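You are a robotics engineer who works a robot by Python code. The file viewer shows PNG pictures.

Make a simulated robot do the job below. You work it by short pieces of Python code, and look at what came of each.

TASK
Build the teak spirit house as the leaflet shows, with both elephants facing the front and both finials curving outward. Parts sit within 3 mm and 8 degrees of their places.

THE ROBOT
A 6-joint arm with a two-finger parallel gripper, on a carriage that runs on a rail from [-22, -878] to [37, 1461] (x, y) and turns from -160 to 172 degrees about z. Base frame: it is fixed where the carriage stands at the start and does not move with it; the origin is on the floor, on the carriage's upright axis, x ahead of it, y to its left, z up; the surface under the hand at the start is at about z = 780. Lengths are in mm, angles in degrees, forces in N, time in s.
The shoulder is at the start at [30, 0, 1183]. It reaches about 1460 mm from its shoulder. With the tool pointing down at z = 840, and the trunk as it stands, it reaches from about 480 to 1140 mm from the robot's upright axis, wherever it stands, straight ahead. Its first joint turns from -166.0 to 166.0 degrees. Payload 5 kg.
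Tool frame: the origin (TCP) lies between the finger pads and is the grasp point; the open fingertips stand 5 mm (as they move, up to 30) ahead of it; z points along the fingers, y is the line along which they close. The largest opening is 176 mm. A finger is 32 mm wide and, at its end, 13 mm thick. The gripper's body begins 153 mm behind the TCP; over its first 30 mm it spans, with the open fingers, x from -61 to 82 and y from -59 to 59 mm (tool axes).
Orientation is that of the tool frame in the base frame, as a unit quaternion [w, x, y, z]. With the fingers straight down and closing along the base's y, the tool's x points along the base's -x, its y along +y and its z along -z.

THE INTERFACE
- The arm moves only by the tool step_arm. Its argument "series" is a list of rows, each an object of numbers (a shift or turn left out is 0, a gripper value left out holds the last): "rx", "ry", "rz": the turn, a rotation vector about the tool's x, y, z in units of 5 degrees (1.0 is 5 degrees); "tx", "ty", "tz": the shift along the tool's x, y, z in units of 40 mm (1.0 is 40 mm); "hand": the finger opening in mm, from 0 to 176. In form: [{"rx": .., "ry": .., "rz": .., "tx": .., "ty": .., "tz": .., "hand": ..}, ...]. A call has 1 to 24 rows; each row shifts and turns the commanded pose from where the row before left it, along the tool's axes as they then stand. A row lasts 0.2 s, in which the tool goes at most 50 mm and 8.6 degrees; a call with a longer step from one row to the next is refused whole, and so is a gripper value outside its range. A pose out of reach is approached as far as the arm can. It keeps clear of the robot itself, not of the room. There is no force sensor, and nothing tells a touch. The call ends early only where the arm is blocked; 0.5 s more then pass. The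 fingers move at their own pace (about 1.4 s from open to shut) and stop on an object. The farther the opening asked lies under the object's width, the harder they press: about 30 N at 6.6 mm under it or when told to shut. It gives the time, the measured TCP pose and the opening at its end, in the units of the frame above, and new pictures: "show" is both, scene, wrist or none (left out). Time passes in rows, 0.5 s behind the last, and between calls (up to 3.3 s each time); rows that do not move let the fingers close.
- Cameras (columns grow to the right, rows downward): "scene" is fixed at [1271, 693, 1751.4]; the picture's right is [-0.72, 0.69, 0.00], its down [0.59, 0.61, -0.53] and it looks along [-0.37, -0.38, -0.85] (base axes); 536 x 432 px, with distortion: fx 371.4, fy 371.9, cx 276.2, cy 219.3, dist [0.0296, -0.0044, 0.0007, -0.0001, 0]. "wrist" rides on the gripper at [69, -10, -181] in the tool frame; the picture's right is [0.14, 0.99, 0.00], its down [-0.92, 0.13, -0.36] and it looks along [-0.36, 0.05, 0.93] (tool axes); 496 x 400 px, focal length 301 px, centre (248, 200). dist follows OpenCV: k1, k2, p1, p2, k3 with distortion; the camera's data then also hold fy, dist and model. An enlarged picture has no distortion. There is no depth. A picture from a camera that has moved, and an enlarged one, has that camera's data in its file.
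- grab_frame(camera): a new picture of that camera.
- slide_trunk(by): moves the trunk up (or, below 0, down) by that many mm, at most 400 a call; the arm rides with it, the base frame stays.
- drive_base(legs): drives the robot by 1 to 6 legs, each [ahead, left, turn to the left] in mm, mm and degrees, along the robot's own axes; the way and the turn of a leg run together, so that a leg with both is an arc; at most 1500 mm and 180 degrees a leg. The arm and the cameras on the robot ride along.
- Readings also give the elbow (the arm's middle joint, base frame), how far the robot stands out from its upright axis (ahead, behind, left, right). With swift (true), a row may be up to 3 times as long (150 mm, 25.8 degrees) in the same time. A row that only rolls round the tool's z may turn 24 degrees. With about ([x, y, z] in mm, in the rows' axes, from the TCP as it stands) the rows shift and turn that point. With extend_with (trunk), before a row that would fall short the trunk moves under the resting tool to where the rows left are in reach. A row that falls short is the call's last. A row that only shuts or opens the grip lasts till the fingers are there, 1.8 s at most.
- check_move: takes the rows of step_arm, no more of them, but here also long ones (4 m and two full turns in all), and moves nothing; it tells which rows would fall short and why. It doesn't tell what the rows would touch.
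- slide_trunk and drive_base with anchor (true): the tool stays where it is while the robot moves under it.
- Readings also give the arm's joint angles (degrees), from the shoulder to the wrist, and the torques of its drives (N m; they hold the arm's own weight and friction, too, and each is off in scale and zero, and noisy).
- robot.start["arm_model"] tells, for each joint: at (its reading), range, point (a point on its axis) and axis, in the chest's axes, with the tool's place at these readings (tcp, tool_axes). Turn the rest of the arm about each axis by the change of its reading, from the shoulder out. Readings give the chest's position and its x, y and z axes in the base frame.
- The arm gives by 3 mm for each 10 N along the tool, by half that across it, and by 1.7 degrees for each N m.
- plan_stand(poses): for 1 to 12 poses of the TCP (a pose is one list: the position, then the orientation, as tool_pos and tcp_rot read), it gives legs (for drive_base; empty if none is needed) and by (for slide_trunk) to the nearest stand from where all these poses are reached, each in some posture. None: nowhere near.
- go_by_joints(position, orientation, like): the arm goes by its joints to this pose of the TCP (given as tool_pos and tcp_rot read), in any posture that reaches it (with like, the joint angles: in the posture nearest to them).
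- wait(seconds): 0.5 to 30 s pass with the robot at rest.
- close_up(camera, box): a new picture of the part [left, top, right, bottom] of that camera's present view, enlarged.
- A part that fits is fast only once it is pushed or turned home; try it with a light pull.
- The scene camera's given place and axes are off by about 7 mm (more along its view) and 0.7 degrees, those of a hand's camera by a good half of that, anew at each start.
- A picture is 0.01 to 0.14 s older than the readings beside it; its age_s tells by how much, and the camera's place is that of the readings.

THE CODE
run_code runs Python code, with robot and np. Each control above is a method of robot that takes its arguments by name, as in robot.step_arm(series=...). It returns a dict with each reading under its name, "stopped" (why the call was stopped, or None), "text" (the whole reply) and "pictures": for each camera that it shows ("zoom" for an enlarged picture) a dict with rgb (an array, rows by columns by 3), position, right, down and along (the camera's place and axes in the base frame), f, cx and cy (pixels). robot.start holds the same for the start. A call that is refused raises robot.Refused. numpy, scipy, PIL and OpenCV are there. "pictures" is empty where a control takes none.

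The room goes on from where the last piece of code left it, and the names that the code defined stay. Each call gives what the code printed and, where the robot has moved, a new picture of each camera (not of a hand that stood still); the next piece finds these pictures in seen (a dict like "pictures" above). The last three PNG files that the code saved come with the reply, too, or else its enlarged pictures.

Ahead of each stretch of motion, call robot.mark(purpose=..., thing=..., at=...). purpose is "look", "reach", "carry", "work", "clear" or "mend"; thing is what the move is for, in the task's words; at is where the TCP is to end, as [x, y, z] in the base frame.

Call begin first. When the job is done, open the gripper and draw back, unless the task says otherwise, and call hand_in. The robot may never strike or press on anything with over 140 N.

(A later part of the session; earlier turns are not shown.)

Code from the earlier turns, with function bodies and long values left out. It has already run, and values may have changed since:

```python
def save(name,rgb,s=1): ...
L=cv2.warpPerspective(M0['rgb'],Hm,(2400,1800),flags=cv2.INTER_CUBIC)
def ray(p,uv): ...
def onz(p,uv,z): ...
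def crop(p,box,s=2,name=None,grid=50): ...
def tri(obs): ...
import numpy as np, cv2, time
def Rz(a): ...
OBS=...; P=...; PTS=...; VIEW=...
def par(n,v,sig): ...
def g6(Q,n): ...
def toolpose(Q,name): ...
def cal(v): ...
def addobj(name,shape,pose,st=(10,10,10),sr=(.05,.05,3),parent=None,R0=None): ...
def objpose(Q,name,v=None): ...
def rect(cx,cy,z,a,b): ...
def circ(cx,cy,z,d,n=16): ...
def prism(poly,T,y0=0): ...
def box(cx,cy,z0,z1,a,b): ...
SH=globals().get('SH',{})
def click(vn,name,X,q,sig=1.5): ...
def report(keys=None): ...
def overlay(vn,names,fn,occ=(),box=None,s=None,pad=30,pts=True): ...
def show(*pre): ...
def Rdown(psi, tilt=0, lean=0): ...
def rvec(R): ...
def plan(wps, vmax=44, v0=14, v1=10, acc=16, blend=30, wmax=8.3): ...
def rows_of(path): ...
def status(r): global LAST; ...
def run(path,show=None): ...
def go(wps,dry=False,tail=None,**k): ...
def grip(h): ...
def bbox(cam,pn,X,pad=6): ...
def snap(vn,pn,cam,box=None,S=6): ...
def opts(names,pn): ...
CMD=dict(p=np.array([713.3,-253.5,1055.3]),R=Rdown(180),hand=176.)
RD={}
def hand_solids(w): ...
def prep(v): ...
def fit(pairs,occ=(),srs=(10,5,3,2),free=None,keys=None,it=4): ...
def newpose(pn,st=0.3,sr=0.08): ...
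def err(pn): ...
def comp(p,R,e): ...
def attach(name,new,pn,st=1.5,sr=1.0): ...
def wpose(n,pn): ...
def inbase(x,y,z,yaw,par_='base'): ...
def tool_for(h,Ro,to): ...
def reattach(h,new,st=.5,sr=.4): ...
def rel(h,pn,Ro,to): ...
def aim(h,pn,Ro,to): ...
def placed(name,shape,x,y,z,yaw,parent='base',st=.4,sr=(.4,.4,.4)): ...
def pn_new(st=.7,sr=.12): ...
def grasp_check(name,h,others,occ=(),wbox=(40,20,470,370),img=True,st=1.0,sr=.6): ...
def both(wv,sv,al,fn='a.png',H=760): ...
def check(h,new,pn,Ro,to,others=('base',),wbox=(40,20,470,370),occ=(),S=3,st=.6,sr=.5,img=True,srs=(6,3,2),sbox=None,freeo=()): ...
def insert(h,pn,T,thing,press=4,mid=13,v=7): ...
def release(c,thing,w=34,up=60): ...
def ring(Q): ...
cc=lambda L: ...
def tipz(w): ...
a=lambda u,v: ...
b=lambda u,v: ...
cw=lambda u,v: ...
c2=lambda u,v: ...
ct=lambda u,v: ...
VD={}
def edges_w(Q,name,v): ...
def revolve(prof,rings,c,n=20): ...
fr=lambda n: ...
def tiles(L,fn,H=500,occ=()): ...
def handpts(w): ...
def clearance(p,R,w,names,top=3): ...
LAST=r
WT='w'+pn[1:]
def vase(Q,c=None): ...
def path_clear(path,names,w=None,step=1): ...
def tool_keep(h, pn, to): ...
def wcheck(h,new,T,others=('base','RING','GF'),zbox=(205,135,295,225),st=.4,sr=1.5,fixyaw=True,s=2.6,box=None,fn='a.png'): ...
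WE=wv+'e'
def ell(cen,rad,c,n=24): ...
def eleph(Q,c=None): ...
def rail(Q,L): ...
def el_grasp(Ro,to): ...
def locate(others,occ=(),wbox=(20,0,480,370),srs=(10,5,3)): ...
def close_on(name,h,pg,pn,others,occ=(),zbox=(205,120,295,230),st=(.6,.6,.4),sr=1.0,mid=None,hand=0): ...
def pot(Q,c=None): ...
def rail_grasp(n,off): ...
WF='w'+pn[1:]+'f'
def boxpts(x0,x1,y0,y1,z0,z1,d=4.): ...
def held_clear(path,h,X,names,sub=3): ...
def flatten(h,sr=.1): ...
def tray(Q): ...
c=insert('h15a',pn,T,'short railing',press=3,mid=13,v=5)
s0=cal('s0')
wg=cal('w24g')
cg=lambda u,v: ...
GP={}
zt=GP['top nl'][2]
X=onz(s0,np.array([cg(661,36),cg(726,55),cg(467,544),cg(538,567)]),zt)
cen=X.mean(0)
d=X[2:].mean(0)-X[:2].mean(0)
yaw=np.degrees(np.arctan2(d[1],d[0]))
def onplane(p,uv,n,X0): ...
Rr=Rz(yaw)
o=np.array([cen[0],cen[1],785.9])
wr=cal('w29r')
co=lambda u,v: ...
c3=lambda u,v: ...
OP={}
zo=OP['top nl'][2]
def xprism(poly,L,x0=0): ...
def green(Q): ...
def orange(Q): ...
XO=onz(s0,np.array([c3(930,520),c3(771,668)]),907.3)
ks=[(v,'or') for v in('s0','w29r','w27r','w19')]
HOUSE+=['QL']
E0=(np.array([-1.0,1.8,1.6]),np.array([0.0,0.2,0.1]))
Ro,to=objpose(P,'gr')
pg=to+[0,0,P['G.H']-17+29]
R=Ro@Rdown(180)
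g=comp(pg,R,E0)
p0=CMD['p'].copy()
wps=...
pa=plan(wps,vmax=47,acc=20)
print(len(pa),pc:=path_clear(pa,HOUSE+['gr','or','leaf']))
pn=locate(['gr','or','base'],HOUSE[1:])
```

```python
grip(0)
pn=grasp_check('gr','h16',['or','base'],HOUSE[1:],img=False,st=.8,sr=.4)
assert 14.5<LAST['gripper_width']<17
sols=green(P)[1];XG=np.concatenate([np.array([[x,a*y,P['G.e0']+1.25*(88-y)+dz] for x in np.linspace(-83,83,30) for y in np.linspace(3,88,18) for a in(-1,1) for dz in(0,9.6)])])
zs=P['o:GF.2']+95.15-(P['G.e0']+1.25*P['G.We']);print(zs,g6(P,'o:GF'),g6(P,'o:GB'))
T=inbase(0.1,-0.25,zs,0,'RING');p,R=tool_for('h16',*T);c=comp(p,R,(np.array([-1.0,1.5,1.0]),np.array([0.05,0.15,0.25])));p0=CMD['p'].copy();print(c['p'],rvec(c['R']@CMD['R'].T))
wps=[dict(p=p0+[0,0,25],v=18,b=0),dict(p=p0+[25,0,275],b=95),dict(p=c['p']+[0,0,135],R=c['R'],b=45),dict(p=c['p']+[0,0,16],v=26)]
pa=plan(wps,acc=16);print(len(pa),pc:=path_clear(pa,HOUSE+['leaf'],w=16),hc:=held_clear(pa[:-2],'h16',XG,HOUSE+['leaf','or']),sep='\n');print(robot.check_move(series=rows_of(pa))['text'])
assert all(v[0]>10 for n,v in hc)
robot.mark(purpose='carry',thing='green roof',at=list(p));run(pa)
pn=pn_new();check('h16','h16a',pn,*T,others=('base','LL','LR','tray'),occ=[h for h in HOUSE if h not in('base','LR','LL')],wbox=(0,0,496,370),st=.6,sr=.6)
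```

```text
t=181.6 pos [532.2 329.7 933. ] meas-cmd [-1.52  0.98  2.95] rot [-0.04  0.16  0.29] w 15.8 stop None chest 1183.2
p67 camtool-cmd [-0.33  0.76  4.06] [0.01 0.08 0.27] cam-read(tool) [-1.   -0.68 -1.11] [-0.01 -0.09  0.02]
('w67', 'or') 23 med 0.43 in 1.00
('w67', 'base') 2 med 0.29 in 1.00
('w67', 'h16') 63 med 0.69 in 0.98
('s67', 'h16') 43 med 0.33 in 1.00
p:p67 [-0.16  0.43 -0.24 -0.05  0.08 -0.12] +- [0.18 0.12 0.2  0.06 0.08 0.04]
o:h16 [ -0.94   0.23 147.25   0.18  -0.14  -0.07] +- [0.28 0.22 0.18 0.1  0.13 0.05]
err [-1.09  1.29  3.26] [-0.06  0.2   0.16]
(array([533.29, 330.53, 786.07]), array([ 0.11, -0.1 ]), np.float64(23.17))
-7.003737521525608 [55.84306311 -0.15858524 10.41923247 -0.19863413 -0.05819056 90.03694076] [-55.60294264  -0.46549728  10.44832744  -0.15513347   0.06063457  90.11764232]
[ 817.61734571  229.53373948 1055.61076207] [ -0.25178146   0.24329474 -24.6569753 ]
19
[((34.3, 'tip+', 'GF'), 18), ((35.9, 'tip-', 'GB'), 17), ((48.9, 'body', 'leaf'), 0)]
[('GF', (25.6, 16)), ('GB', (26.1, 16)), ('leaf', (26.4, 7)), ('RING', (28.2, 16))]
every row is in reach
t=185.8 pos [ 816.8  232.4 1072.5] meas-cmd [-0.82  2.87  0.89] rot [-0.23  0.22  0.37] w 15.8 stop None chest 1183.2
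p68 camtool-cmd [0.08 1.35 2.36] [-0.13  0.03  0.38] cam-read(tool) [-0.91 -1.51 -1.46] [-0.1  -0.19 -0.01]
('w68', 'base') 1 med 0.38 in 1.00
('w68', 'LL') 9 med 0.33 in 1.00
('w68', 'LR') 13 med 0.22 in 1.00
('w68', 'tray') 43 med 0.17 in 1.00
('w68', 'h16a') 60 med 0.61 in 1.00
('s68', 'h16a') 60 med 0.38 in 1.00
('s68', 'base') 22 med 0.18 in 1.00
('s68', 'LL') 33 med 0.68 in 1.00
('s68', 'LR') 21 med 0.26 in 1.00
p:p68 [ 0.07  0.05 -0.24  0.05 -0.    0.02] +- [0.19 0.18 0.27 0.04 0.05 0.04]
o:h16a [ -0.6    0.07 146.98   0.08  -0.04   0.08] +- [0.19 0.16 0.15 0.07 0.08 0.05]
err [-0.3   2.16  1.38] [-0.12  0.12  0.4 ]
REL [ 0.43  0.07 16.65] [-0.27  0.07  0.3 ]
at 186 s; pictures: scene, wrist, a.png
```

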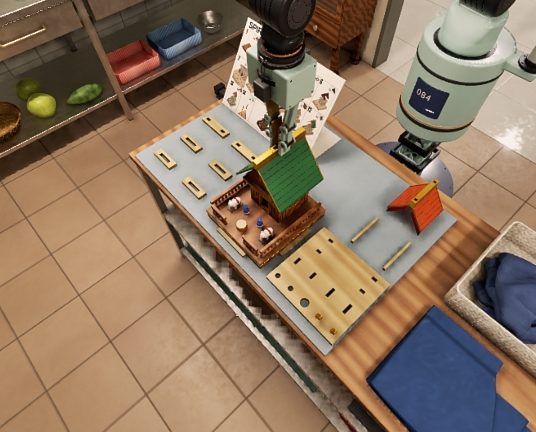

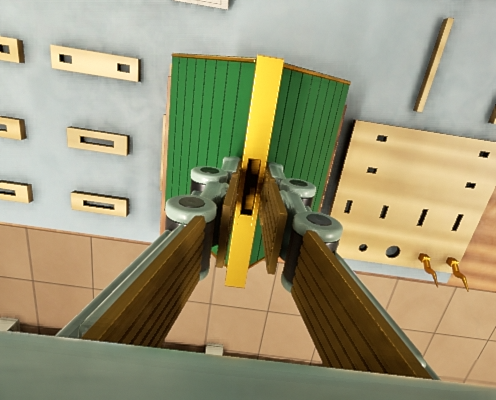

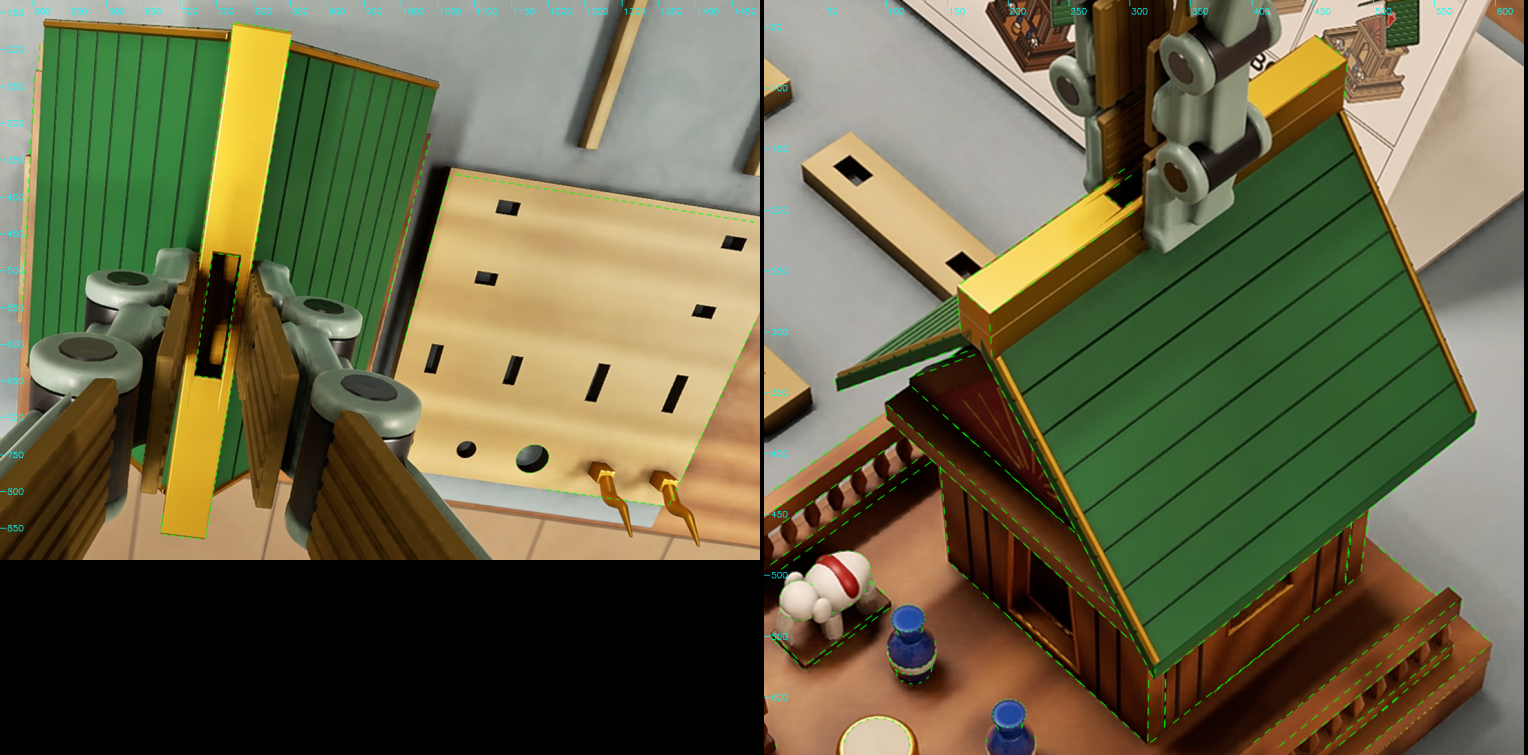

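```python
c=insert('h16a',pn,T,'green roof',press=3.5,mid=12,v=4)
pn=pn_new();check('h16a','h16b',pn,*T,others=('base','LL','LR','tray'),occ=[h for h in HOUSE if h not in('base','LR','LL')],wbox=(0,0,496,370),st=.8,sr=.8)
print(RD['p68']['tq'],RD[pn]['tq'])
crop(VIEW['s'+pn[1:]],[30,200,330,500],3.3,'b.png');
```

```text
t=187.0 pos [ 816.2  231.3 1056.4] meas-cmd [-0.8   2.52  4.94] rot [-0.04 -0.17  0.21] w 15.8 stop None chest 1183.4
p69 camtool-cmd [0.41 1.76 5.66] [ 0.03 -0.14  0.25] cam-read(tool) [-1.23 -0.73 -0.71] [-0.07  0.03 -0.04]
('w69', 'base') 2 med 0.26 in 1.00
('w69', 'LL') 10 med 0.32 in 1.00
('w69', 'LR') 27 med 0.20 in 1.00
('w69', 'tray') 42 med 0.21 in 0.98
('w69', 'h16b') 67 med 0.72 in 0.97
('s69', 'h16b') 58 med 0.35 in 1.00
('s69', 'base') 25 med 0.19 in 0.96
('s69', 'LL') 37 med 0.64 in 0.97
('s69', 'LR') 21 med 0.28 in 1.00
p:p69 [-0.39 -0.23 -0.08  0.04  0.04  0.03] +- [0.16 0.16 0.24 0.04 0.04 0.03]
o:h16b [ -0.34   0.21 146.93   0.13   0.08   0.09] +- [0.19 0.16 0.14 0.07 0.08 0.05]
err [-0.58  1.91  5.22] [ 0.04 -0.12  0.26]
REL [0.07 0.31 0.38] [ 0.22 -0.11 -0.12]
[-3.86, -66.51, 7.02, -21.33, 0.02, 0.56, -0.55] [-3.85, -56.62, 7.15, -17.53, -0.02, 0.32, -0.47]
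at 187 s; pictures: scene, wrist, a.png, b.png
```

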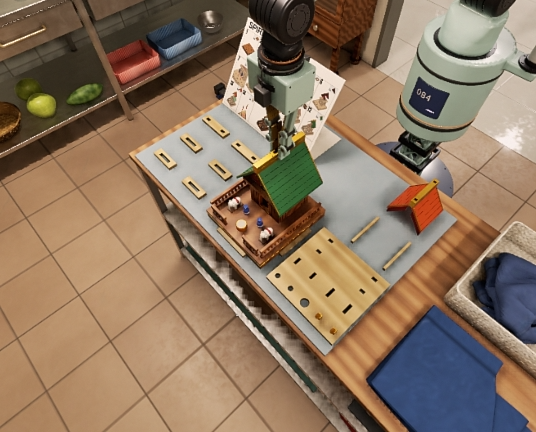

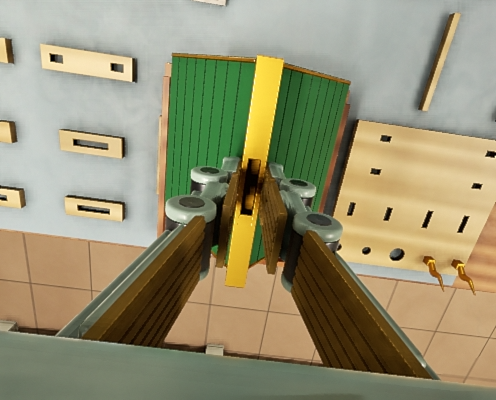

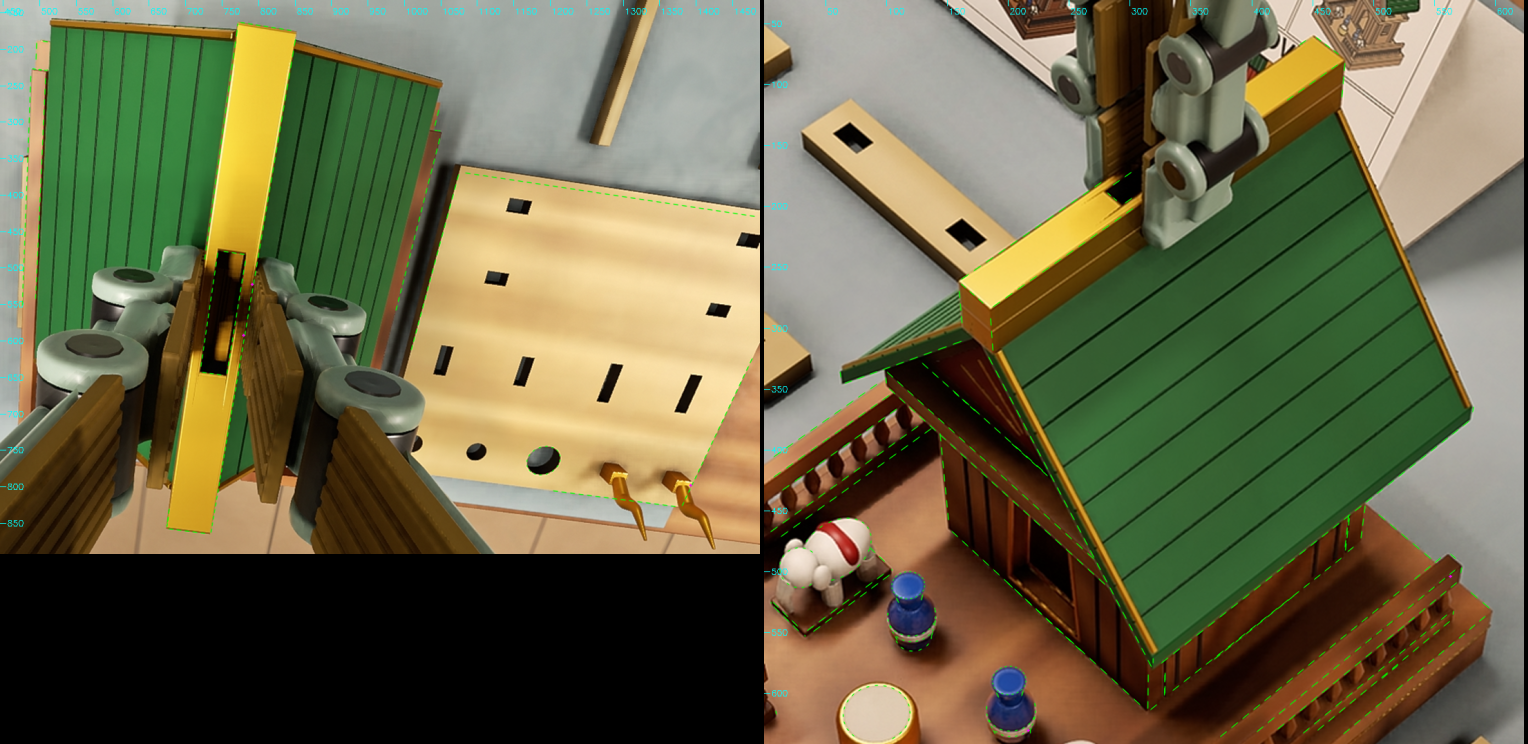

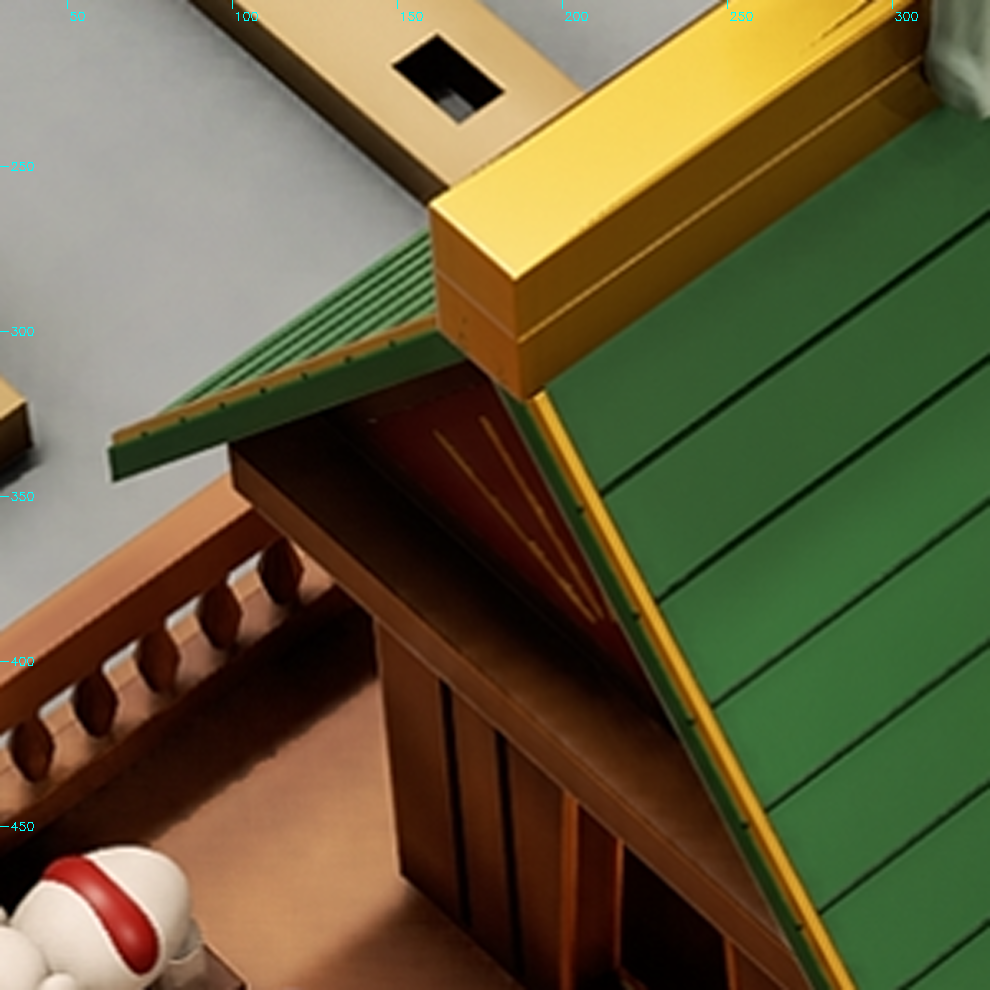

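```python
robot.mark(purpose='clear',thing='green roof',at=list(c['p']+[0,0,45]))
run([(c['p']+[0,0,-.8],CMD['R'],0),(c['p']+[0,0,-.8],CMD['R'],34)])
placed('GR','green',0.1,0,zs+.3,0,'RING',st=.6,sr=(.4,.3,.4));HOUSE+=['GR']
E0=(np.array([-1.1,1.8,2.0]),np.array([0.0,0.1,0.25]))
Ro,to=objpose(P,'or');pg=to+[0,0,P['O.H']-18+29];R=Ro@Rdown(180);g=comp(pg,R,E0);p0=CMD['p'].copy();print(pg)
wps=[dict(p=p0+[0,0,50],b=20,v=26),dict(p=[690,380,1085],b=90),dict(p=g['p']+[0,0,75],R=g['R'],b=32),dict(p=g['p'],v=22)]
pa=plan(wps,vmax=47,acc=20);print(len(pa),pc:=path_clear(pa,HOUSE+['or','leaf']));assert pc[0][0][0]>2
robot.mark(purpose='reach',thing='orange roof',at=list(pg));run(pa)
pn=locate(['or','tray']);d=toolpose(P,pn)[1]-pg;print(d);assert np.linalg.norm(d)<3.5
sv='s'+pn[1:];prep(snap(sv,pn,'scene',bbox('scene',pn,opts(['GR'],pn),8)));ks=[(sv,'GR')];fit(ks,HOUSE,srs=(4,2),free=lambda n:n.startswith('o:GR.'),keys=ks);report(ks);show('o:GR')
d[2]=0;d*=np.linalg.norm(d)>.7
run(([(CMD['p']-d,CMD['R'],28)] if d.any() else [])+[(CMD['p']-d,CMD['R'],0)])
pn=grasp_check('or','h17',['tray'],img=True,st=.8,sr=.4)
```

```text
t=187.9 pos [ 816.4  231.9 1054.1] meas-cmd [-0.6   3.12 -0.06] rot [-0.04 -0.17  0.21] w 33.5 stop None chest 1183.2
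[549.0690066  532.98702791 918.99140106]
16 [((6.5, 'tip+', 'GR'), 0), ((7.3, 'distal+', 'or'), 15), ((7.3, 'tip+', 'or'), 14)]
t=191.6 pos [548.3 532.1 919.7] meas-cmd [-1.87  0.91  2.71] rot [0.   0.46 0.07] w 33.5 stop None chest 1183.2
p70 camtool-cmd [-2.11 -0.78  2.52] [ 0.04  0.52 -0.02] cam-read(tool) [ 0.19 -1.7   0.19] [-0.04  0.07  0.08]
('w70', 'or') 74 med 0.60 in 0.96
('w70', 'tray') 16 med 2.10 in 0.06
err [-1.83  0.31  2.  ] [0.01 0.24 0.  ]
[-0.73371355 -1.49281725  0.00237371]
('s70', 'GR') 82 med 0.28 in 1.00
o:GR [-0.   -0.12 -6.71  0.11 -0.06 -0.04] +- [0.29 0.23 0.4  0.08 0.1  0.07]
t=192.2 pos [548.4 532.8 919.4] meas-cmd [-2.5   0.12  2.41] rot [-0.23  0.23  0.07] w 16.0 stop None chest 1183.2
p71 camtool-cmd [-2.1  -0.27  2.96] [-0.2   0.13 -0.03] cam-read(tool) [-0.42 -0.39 -0.55] [-0.03 -0.1   0.09]
('w71', 'tray') 10 med 0.30 in 1.00
('w71', 'h17') 55 med 0.38 in 0.96
('s71', 'h17') 50 med 0.31 in 1.00
p:p71 [ 1.23  0.36  1.31 -0.01 -0.13  0.11] +- [0.29 0.12 0.31 0.11 0.08 0.08]
o:h17 [  0.16   0.34 133.92  -0.    -0.1   -0.16] +- [0.14 0.26 0.19 0.12 0.07 0.06]
err [-1.07  0.28  4.  ] [-0.23  0.05  0.13]
(array([549.84, 532.78, 787.07]), array([-0.01, -0.06]), np.float64(-1.46))
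at 192 s; pictures: scene, wrist, a.png
```

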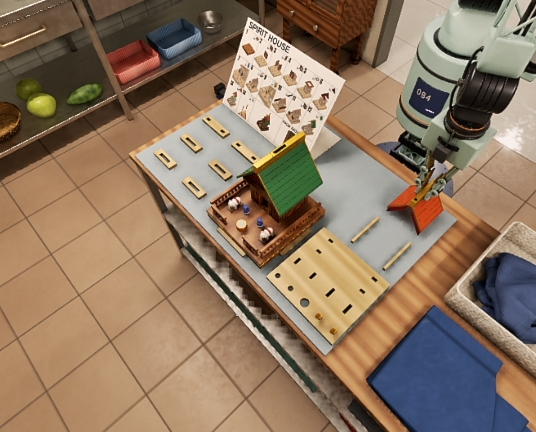

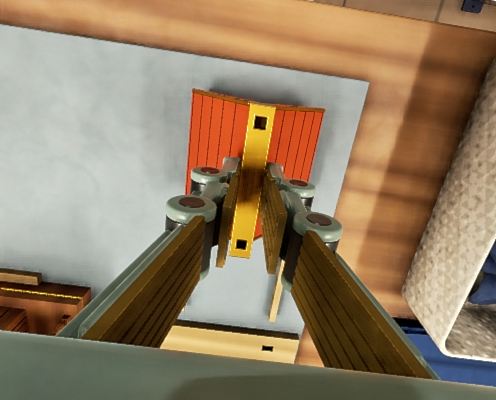

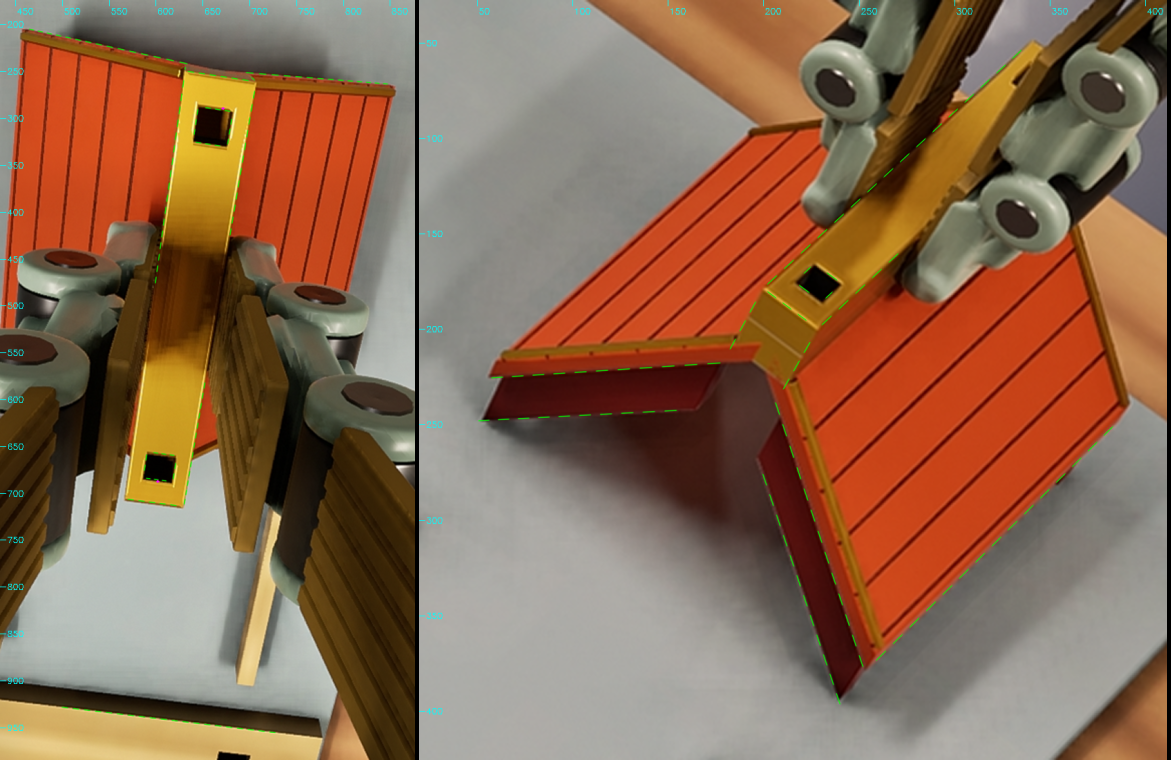

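```python
def tray(Q):
    q=lambda n:Q['t.'+n];e=rect(0,0,0,q('Lx'),q('Ly'));e[3]=e[3]-[5.8,0,0]
    return np.concatenate([e,circ(q('hx'),q('h1'),0,q('d1'),12),circ(q('hx'),q('h2'),0,q('d2'))]),[box(0,0,-14,0,q('Lx'),q('Ly'))[1]]
SH['tray']=tray;par('G.tv',8,0)
XO=np.array([[x,a*y,dz+1.25*(60-y)] for x in np.linspace(-55,55,23) for y in np.linspace(10,60,12) for a in(-1,1) for dz in(0,12,25,33)])
T=inbase(0,0,46,0,'GR');p,R=tool_for('h17',*T);c=comp(p,R,(np.array([-0.6,1.9,1.3]),np.array([-0.05,0.08,0.3])));p0=CMD['p'].copy();print(c['p'],rvec(c['R']@CMD['R'].T))
wps=[dict(p=p0+[0,0,25],v=18,b=0),dict(p=p0+[70,-75,290],b=110),dict(p=c['p']+[0,0,125],R=c['R'],b=40),dict(p=c['p']+[0,0,24],v=26)]
pa=plan(wps,acc=16);print(len(pa),pc:=path_clear(pa,HOUSE+['leaf'],w=16),hc:=held_clear(pa[:-2],'h17',XO,HOUSE+['leaf']),sep='\n');print(robot.check_move(series=rows_of(pa))['text'])
assert all(v[0]>10 for n,v in hc)
robot.mark(purpose='carry',thing='orange roof',at=list(p));run(pa)
pn=pn_new();check('h17','h17a',pn,*T,others=('base','LL','LR','tray'),freeo=['GR'],occ=[h for h in HOUSE if h not in('base','LR','LL','GR')],wbox=(0,0,496,370),st=.6,sr=.6)
print(rel('h17a',pn,*inbase(0,0,46,0,'GR')))
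```

```text
[ 817.6620142   229.03978574 1088.27646485] [-0.12427712  0.08631089 -0.14472975]
20
[((19.9, 'tip+', 'GR'), 19), ((23.5, 'tip-', 'GR'), 18), ((33.0, 'tip-', 'GR'), 17)]
[('GR', (13.6, 17)), ('GF', (36.0, 17)), ('GB', (36.1, 17)), ('RING', (79.6, 17))]
every row is in reach
t=196.7 pos [ 818.4  232.  1115. ] meas-cmd [0.74 2.96 2.72] rot [0.01 0.15 0.21] w 16.0 stop None chest 1183.2
p72 camtool-cmd [0.49 2.54 3.98] [0.04 0.06 0.2 ] cam-read(tool) [ 0.24 -0.43 -1.25] [-0.03 -0.08  0.01]
('w72', 'base') 2 med 0.29 in 1.00
('w72', 'LL') 18 med 0.22 in 1.00
('w72', 'LR') 41 med 0.18 in 1.00
('w72', 'tray') 60 med 0.37 in 1.00
('w72', 'h17a') 58 med 0.32 in 1.00
('s72', 'h17a') 49 med 0.21 in 1.00
('s72', 'base') 25 med 0.17 in 0.96
('s72', 'LL') 37 med 0.56 in 0.97
('s72', 'LR') 21 med 0.28 in 1.00
('w72', 'GR') 12 med 0.63 in 1.00
('s72', 'GR') 48 med 0.33 in 1.00
p:p72 [ 0.29 -0.22 -0.63  0.    0.04  0.06] +- [0.17 0.17 0.24 0.03 0.04 0.03]
o:h17a [  0.04  -0.17 134.42  -0.27  -0.12  -0.3 ] +- [0.12 0.14 0.17 0.07 0.06 0.05]
o:GR [ 0.36  0.05 -6.34  0.17 -0.03 -0.03] +- [0.26 0.18 0.27 0.07 0.1  0.07]
err [0.9  2.53 2.72] [0.03 0.15 0.26]
REL [ 1.43  0.32 24.92] [-0.19  0.06 -0.18]
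(array([ 1.04,  0.2 , 24.55]), array([-0.25,  0.03, -0.19]))
at 197 s; pictures: scene, wrist, a.png
```

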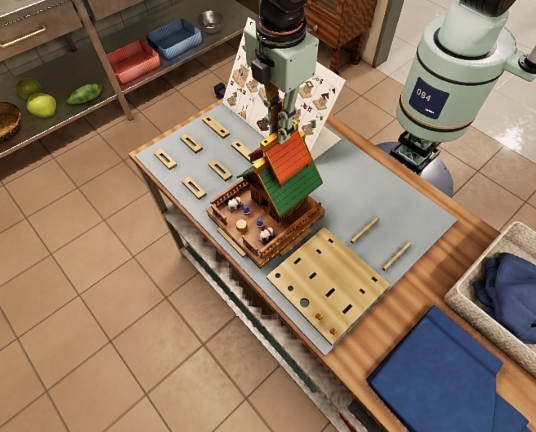

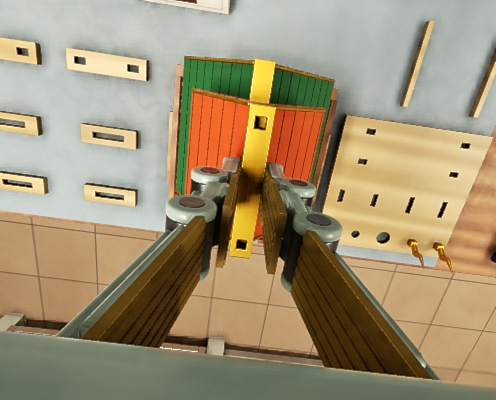

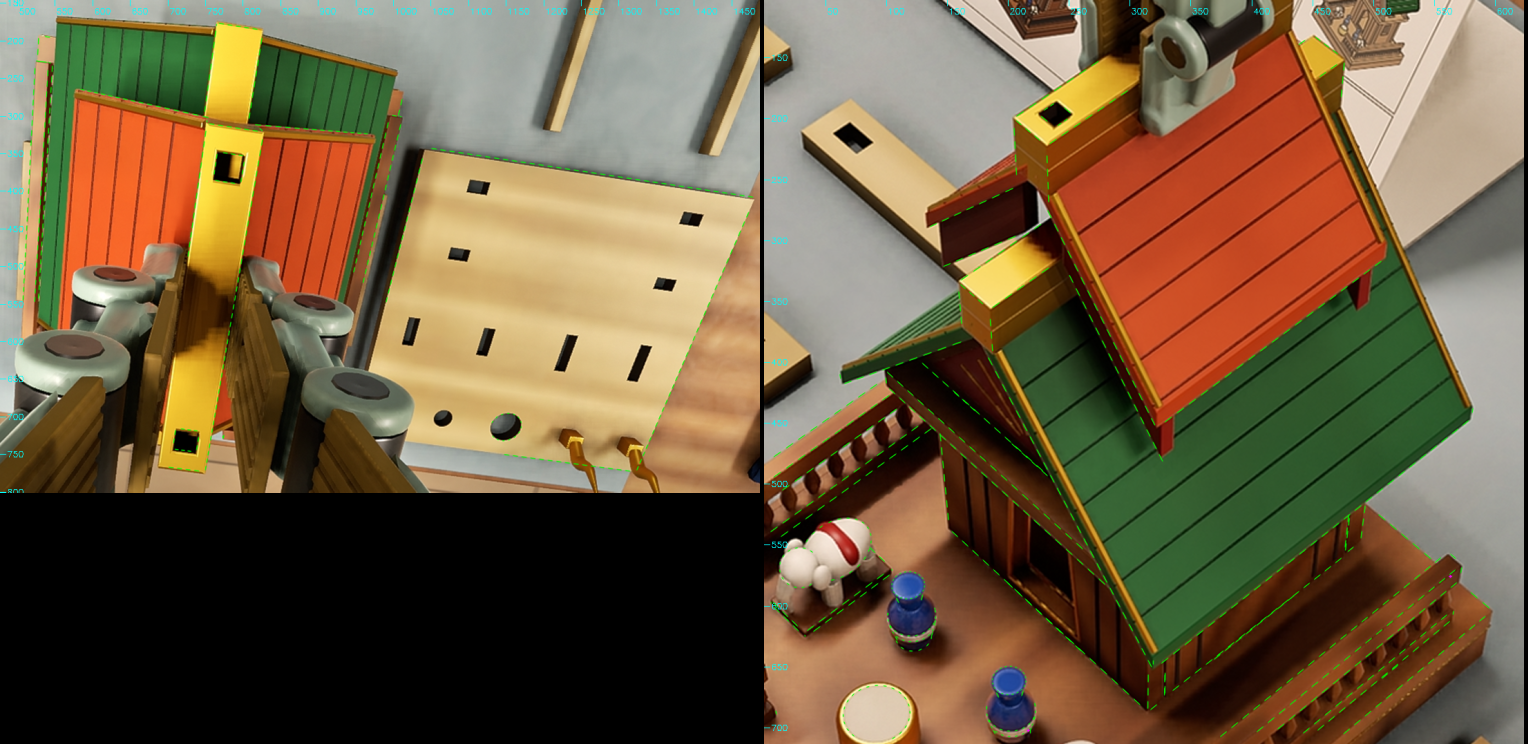

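```python
T=inbase(-0.1,0,46,0,'GR')
c=insert('h17a',pn,T,'orange roof',press=3,mid=17,v=4)
pn=pn_new();check('h17a','h17b',pn,*T,others=('base','LL','LR','tray'),freeo=['GR'],occ=[h for h in HOUSE if h not in('base','LR','LL','GR')],wbox=(0,0,496,370),st=.8,sr=.8)
print(rel('h17b',pn,*inbase(0,0,46,0,'GR')));print(RD['p72']['tq'],RD[pn]['tq'])
crop(VIEW['s'+pn[1:]],[100,150,420,490],3,'b.png');
```

```text
t=198.2 pos [ 817.   230.3 1090.8] meas-cmd [0.58 2.03 6.07] rot [-0.24  0.18  0.02] w 16.0 stop None chest 1183.3
p73 camtool-cmd [0.67 0.91 5.57] [-0.26  0.06 -0.05] cam-read(tool) [-0.12 -1.12  0.51] [ 0.01 -0.13  0.07]
('w73', 'base') 2 med 0.21 in 1.00
('w73', 'LL') 19 med 0.33 in 1.00
('w73', 'LR') 41 med 0.26 in 1.00
('w73', 'tray') 63 med 0.28 in 1.00
('w73', 'h17b') 53 med 0.33 in 1.00
('s73', 'h17b') 38 med 0.16 in 1.00
('s73', 'base') 24 med 0.18 in 0.96
('s73', 'LL') 37 med 0.57 in 0.97
('s73', 'LR') 21 med 0.28 in 1.00
('w73', 'GR') 15 med 0.51 in 1.00
('s73', 'GR') 48 med 0.28 in 0.98
p:p73 [-0.53  0.25 -0.49  0.03  0.03  0.09] +- [0.15 0.15 0.22 0.03 0.04 0.03]
o:h17b [  0.04  -0.39 134.36  -0.37  -0.12  -0.31] +- [0.13 0.18 0.16 0.09 0.07 0.05]
o:GR [ 0.13 -0.4  -6.79  0.15  0.06 -0.11] +- [0.21 0.17 0.22 0.07 0.09 0.05]
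err [0.1  1.72 5.32] [-0.22  0.15  0.08]
REL [-0.78 -1.63 -0.34] [-0.35 -0.01 -0.19]
(array([-0.72, -1.19,  0.12]), array([-0.33, -0.1 , -0.11]))
[-4.17, -62.93, 7.17, -22.66, -0.06, 0.41, -0.52] [-4.12, -55.84, 7.1, -18.48, -0.05, 0.21, -0.55]
at 198 s; pictures: scene, wrist, a.png, b.png
```

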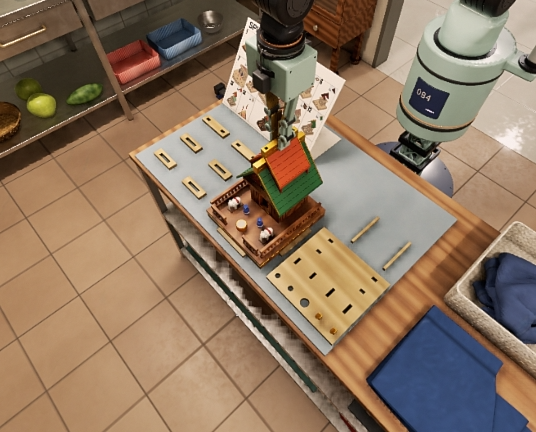

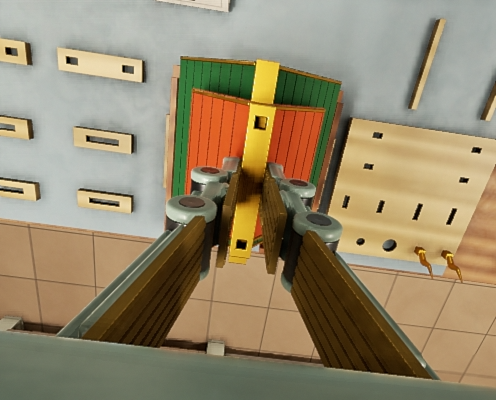

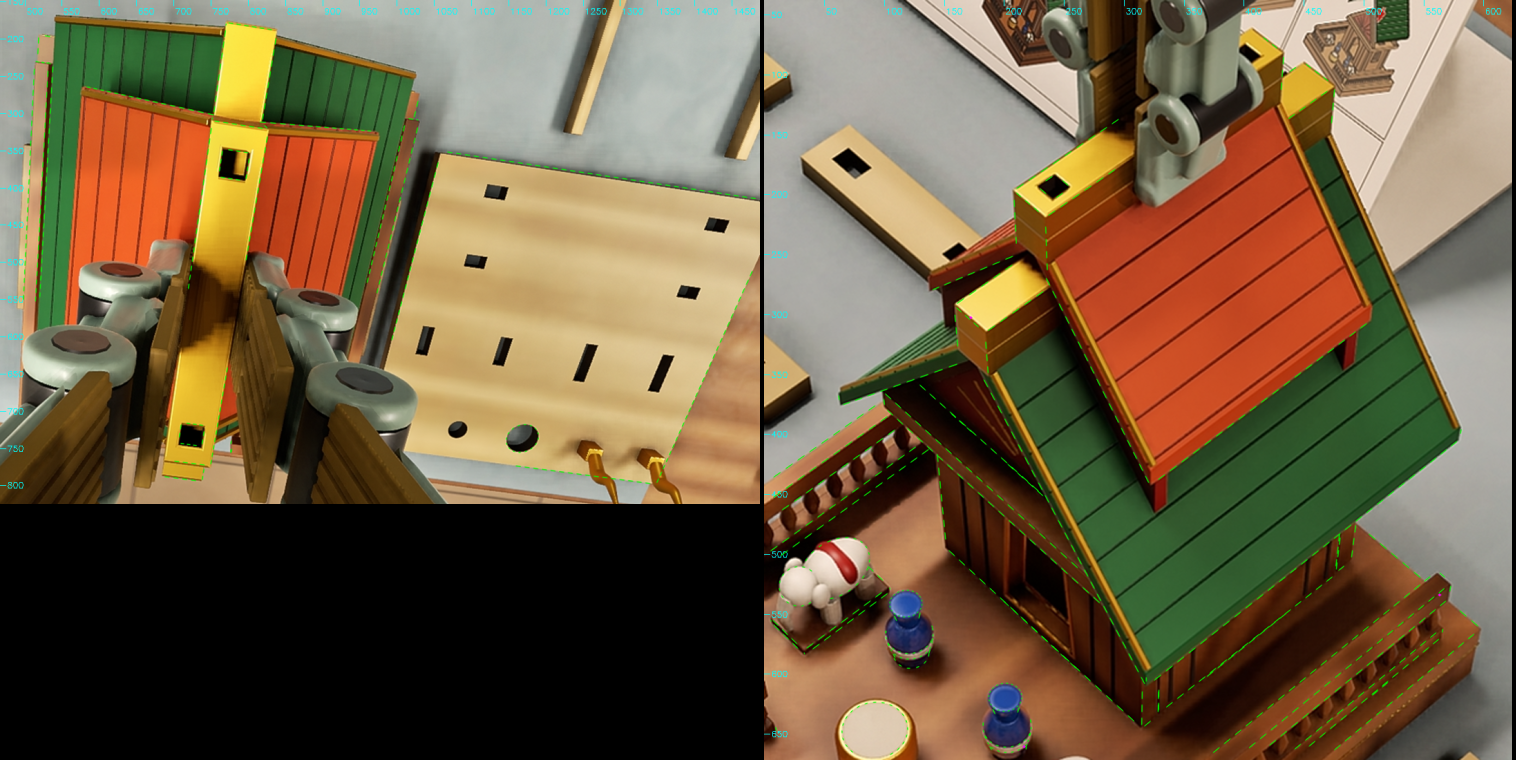

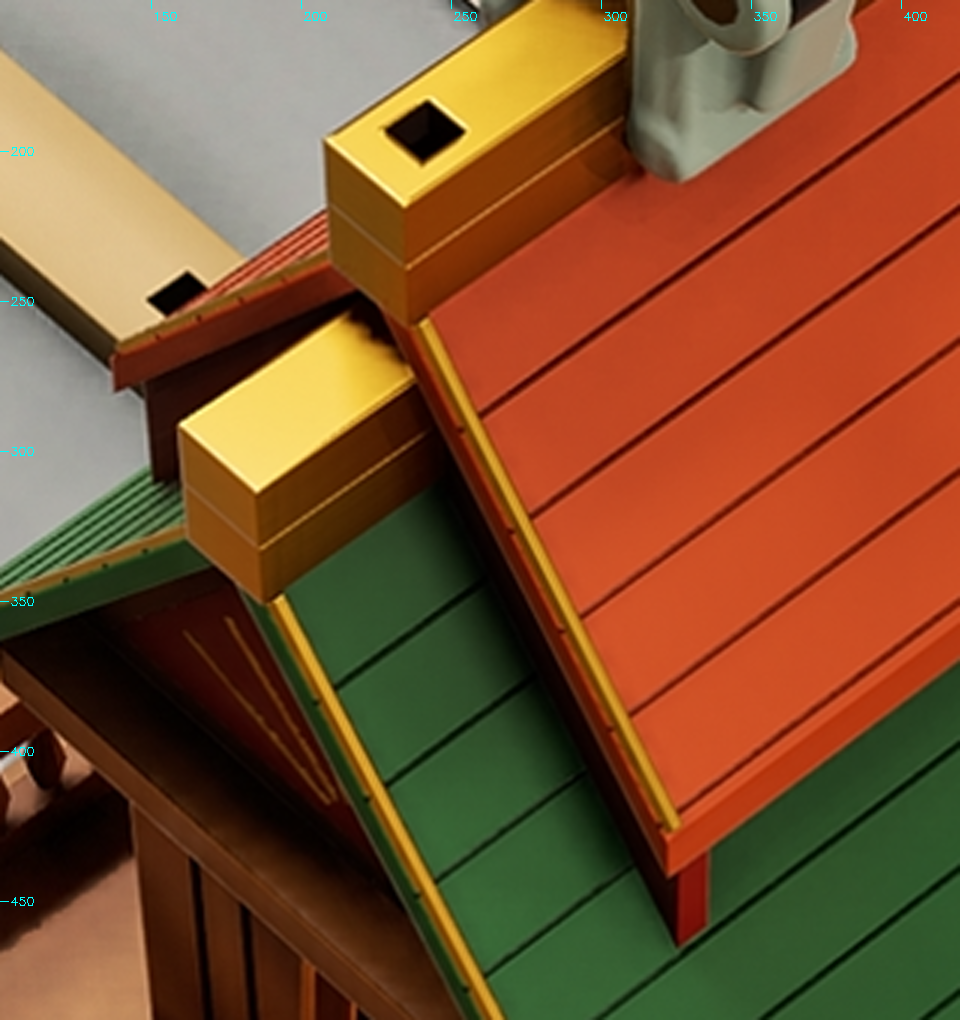

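```python
wf=cal(WF);w29=cal(WT);w11=cal('w11t');cf=lambda u,v:(u/1.3,v/1.3)
print('tip2',tri([(wf,cf(21,852)),(w29,(85,1091)),(w11,ct(780,1083))]))
print('knee2',tri([(wf,cf(325,772)),(w29,(170,1065)),(w11,ct(742,990))]))
print('bulge2',tri([(wf,cf(385,695)),(w29,(168,1053)),(w11,ct(703,965))]))
for n,(a_,b_) in {'c1 top --':((598,139),(258,838)),'c1 top +-':((471,122),(212,834)),'c1 top -+':((599,256),(254,881)),'c1 bot --':((665,113),(269,827))}.items(): print(n,tri([(wf,cf(*a_)),(w29,b_)]))
for n,v,sg in [('a',12,1),('h',12,2),('tx',20,2),('tz',59.7,2),('kx',13,3),('kz',42,4),('rk',3,1),('rt',.8,.5),('bx',7,0),('bz',30,0)]: par('F.'+n,v,sg)
def cone(A,B,r0,r1,c):
    A=np.array(A,float);B=np.array(B,float);L=np.linalg.norm(B-A);z=(B-A)/L;y=np.array([0,1.,0]);R=np.stack([np.cross(y,z),y,z],1)
    e,s=revolve([(r0,0),(r1,L)],[(r1,L)],None if c is None else (c-A)@R,8);return e[:2]@R.T+A,s[0]@R.T+A
def finial(Q,c=None):
    q=lambda n:Q['F.'+n];e,s=box(0,0,0,q('h'),q('a'),q('a'))
    K=np.array([q('kx'),0,q('kz')]);Tp=np.array([q('tx'),0,q('tz')])
    e1,s1=cone(K,Tp,q('rk'),q('rt'),c)
    S=[s,s1,cone([0,0,11],[q('bx'),0,q('bz')],4.8,5.3,None)[1],cone([q('bx'),0,q('bz')],K,5.5,3.6,None)[1]]
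    return np.concatenate([e,e1 if c is not None else e1[:0]]),S
SH['fin']=finial;VD['fin']=1
addobj('f1','fin',[989.3,551.6,799.8,0,0,-1.4],(2,2,.05),(.2,.2,1));addobj('f2','fin',[990.5,601.4,799.8,0,0,-1.4],(2,2,.05),(.2,.2,1))
click(WF,'f2',lambda Q:[[Q['F.tx'],0,Q['F.tz']]],[cf(21,852)]);click('w11t','f2',lambda Q:[[Q['F.tx'],0,Q['F.tz']]],[ct(780,1083)]);click('w11t','f1',lambda Q:[[Q['F.tx'],0,Q['F.tz']]],[ct(599,1061)]);click(WT,'f1',lambda Q:[[Q['F.tx'],0,Q['F.tz']]],[(92,878)])
ks=[(v,o) for o in('f1','f2') for v in(WF,WT,'w11t',WE,'s0')];kp=[k for k in PTS if k[1] in('f1','f2')]
fit(ks,['tray','f1','f2'],srs=(10,6,4,2),free=lambda n:n.startswith(('F.','o:f1.','o:f2.')),keys=ks+kp);show('F.','o:f1','o:f2');report([k for k in ks+kp if k in OBS or k in PTS])
tiles([(WF,['f1','f2']),(WE,['f1','f2'])],'a.png',H=600,occ=['tray'])
# leaflet step 14 and the finished house
save('b.png',np.concatenate([L[1230:1780,430:800],L[1230:1780,980:1400]],1),1.8)
```

```text
tip2 (array([1010.59115856,  601.57909512,  859.67212203]), np.float64(0.2598953737202206))
knee2 (array([996.10603847, 599.11642667, 842.53440793]), np.float64(1.3125414941770839))
bulge2 (array([1000.39232745,  599.8908607 ,  828.13111477]), np.float64(0.7435105040498048))
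c1 top -- (array([983.46019379, 546.96939973, 812.66278858]), np.float64(0.35092372532516897))
c1 top +- (array([994.41426837, 546.78424625, 814.10403328]), np.float64(0.6620326657265886))
c1 top -+ (array([983.77329481, 557.81635281, 813.64209809]), np.float64(0.03867773338827023))
c1 bot -- (array([983.47764718, 546.46923161, 800.26789521]), np.float64(0.1635868919869324))
F.a=11.35 F.h=13.86 F.tx=19.45 F.tz=60.37 F.kx=11.99 F.kz=42.02 F.rk=1.64 F.rt=1.06 F.bx=7.00 F.bz=30.00
o:f1 [989.3  552.   799.81   0.46   0.25  -0.63] +- [0.04 0.03 0.04 0.1  0.13 0.24]
o:f2 [990.6  602.03 799.85   0.54   0.15   0.27] +- [0.04 0.04 0.04 0.12 0.13 0.26]
('w50f', 'f1') 33 med 0.71 in 0.79
('w29', 'f1') 15 med 0.39 in 0.87
('w11t', 'f1') 9 med 0.37 in 1.00
('w34e', 'f1') 21 med 0.73 in 0.95
('s0', 'f1') 8 med 0.84 in 1.00
('w50f', 'f2') 35 med 0.70 in 0.91
('w29', 'f2') 1 med 0.44 in 1.00
('w11t', 'f2') 21 med 0.66 in 0.86
('w34e', 'f2') 22 med 0.71 in 0.86
('s0', 'f2') 8 med 0.59 in 0.88
('w50f', 'f2', 'pt') 2 med 1.74 in 0.50
('w11t', 'f2', 'pt') 2 med 1.54 in 0.50
('w11t', 'f1', 'pt') 2 med 0.67 in 1.00
('w29', 'f1', 'pt') 2 med 0.90 in 1.00
at 198 s; pictures: a.png, b.png
```

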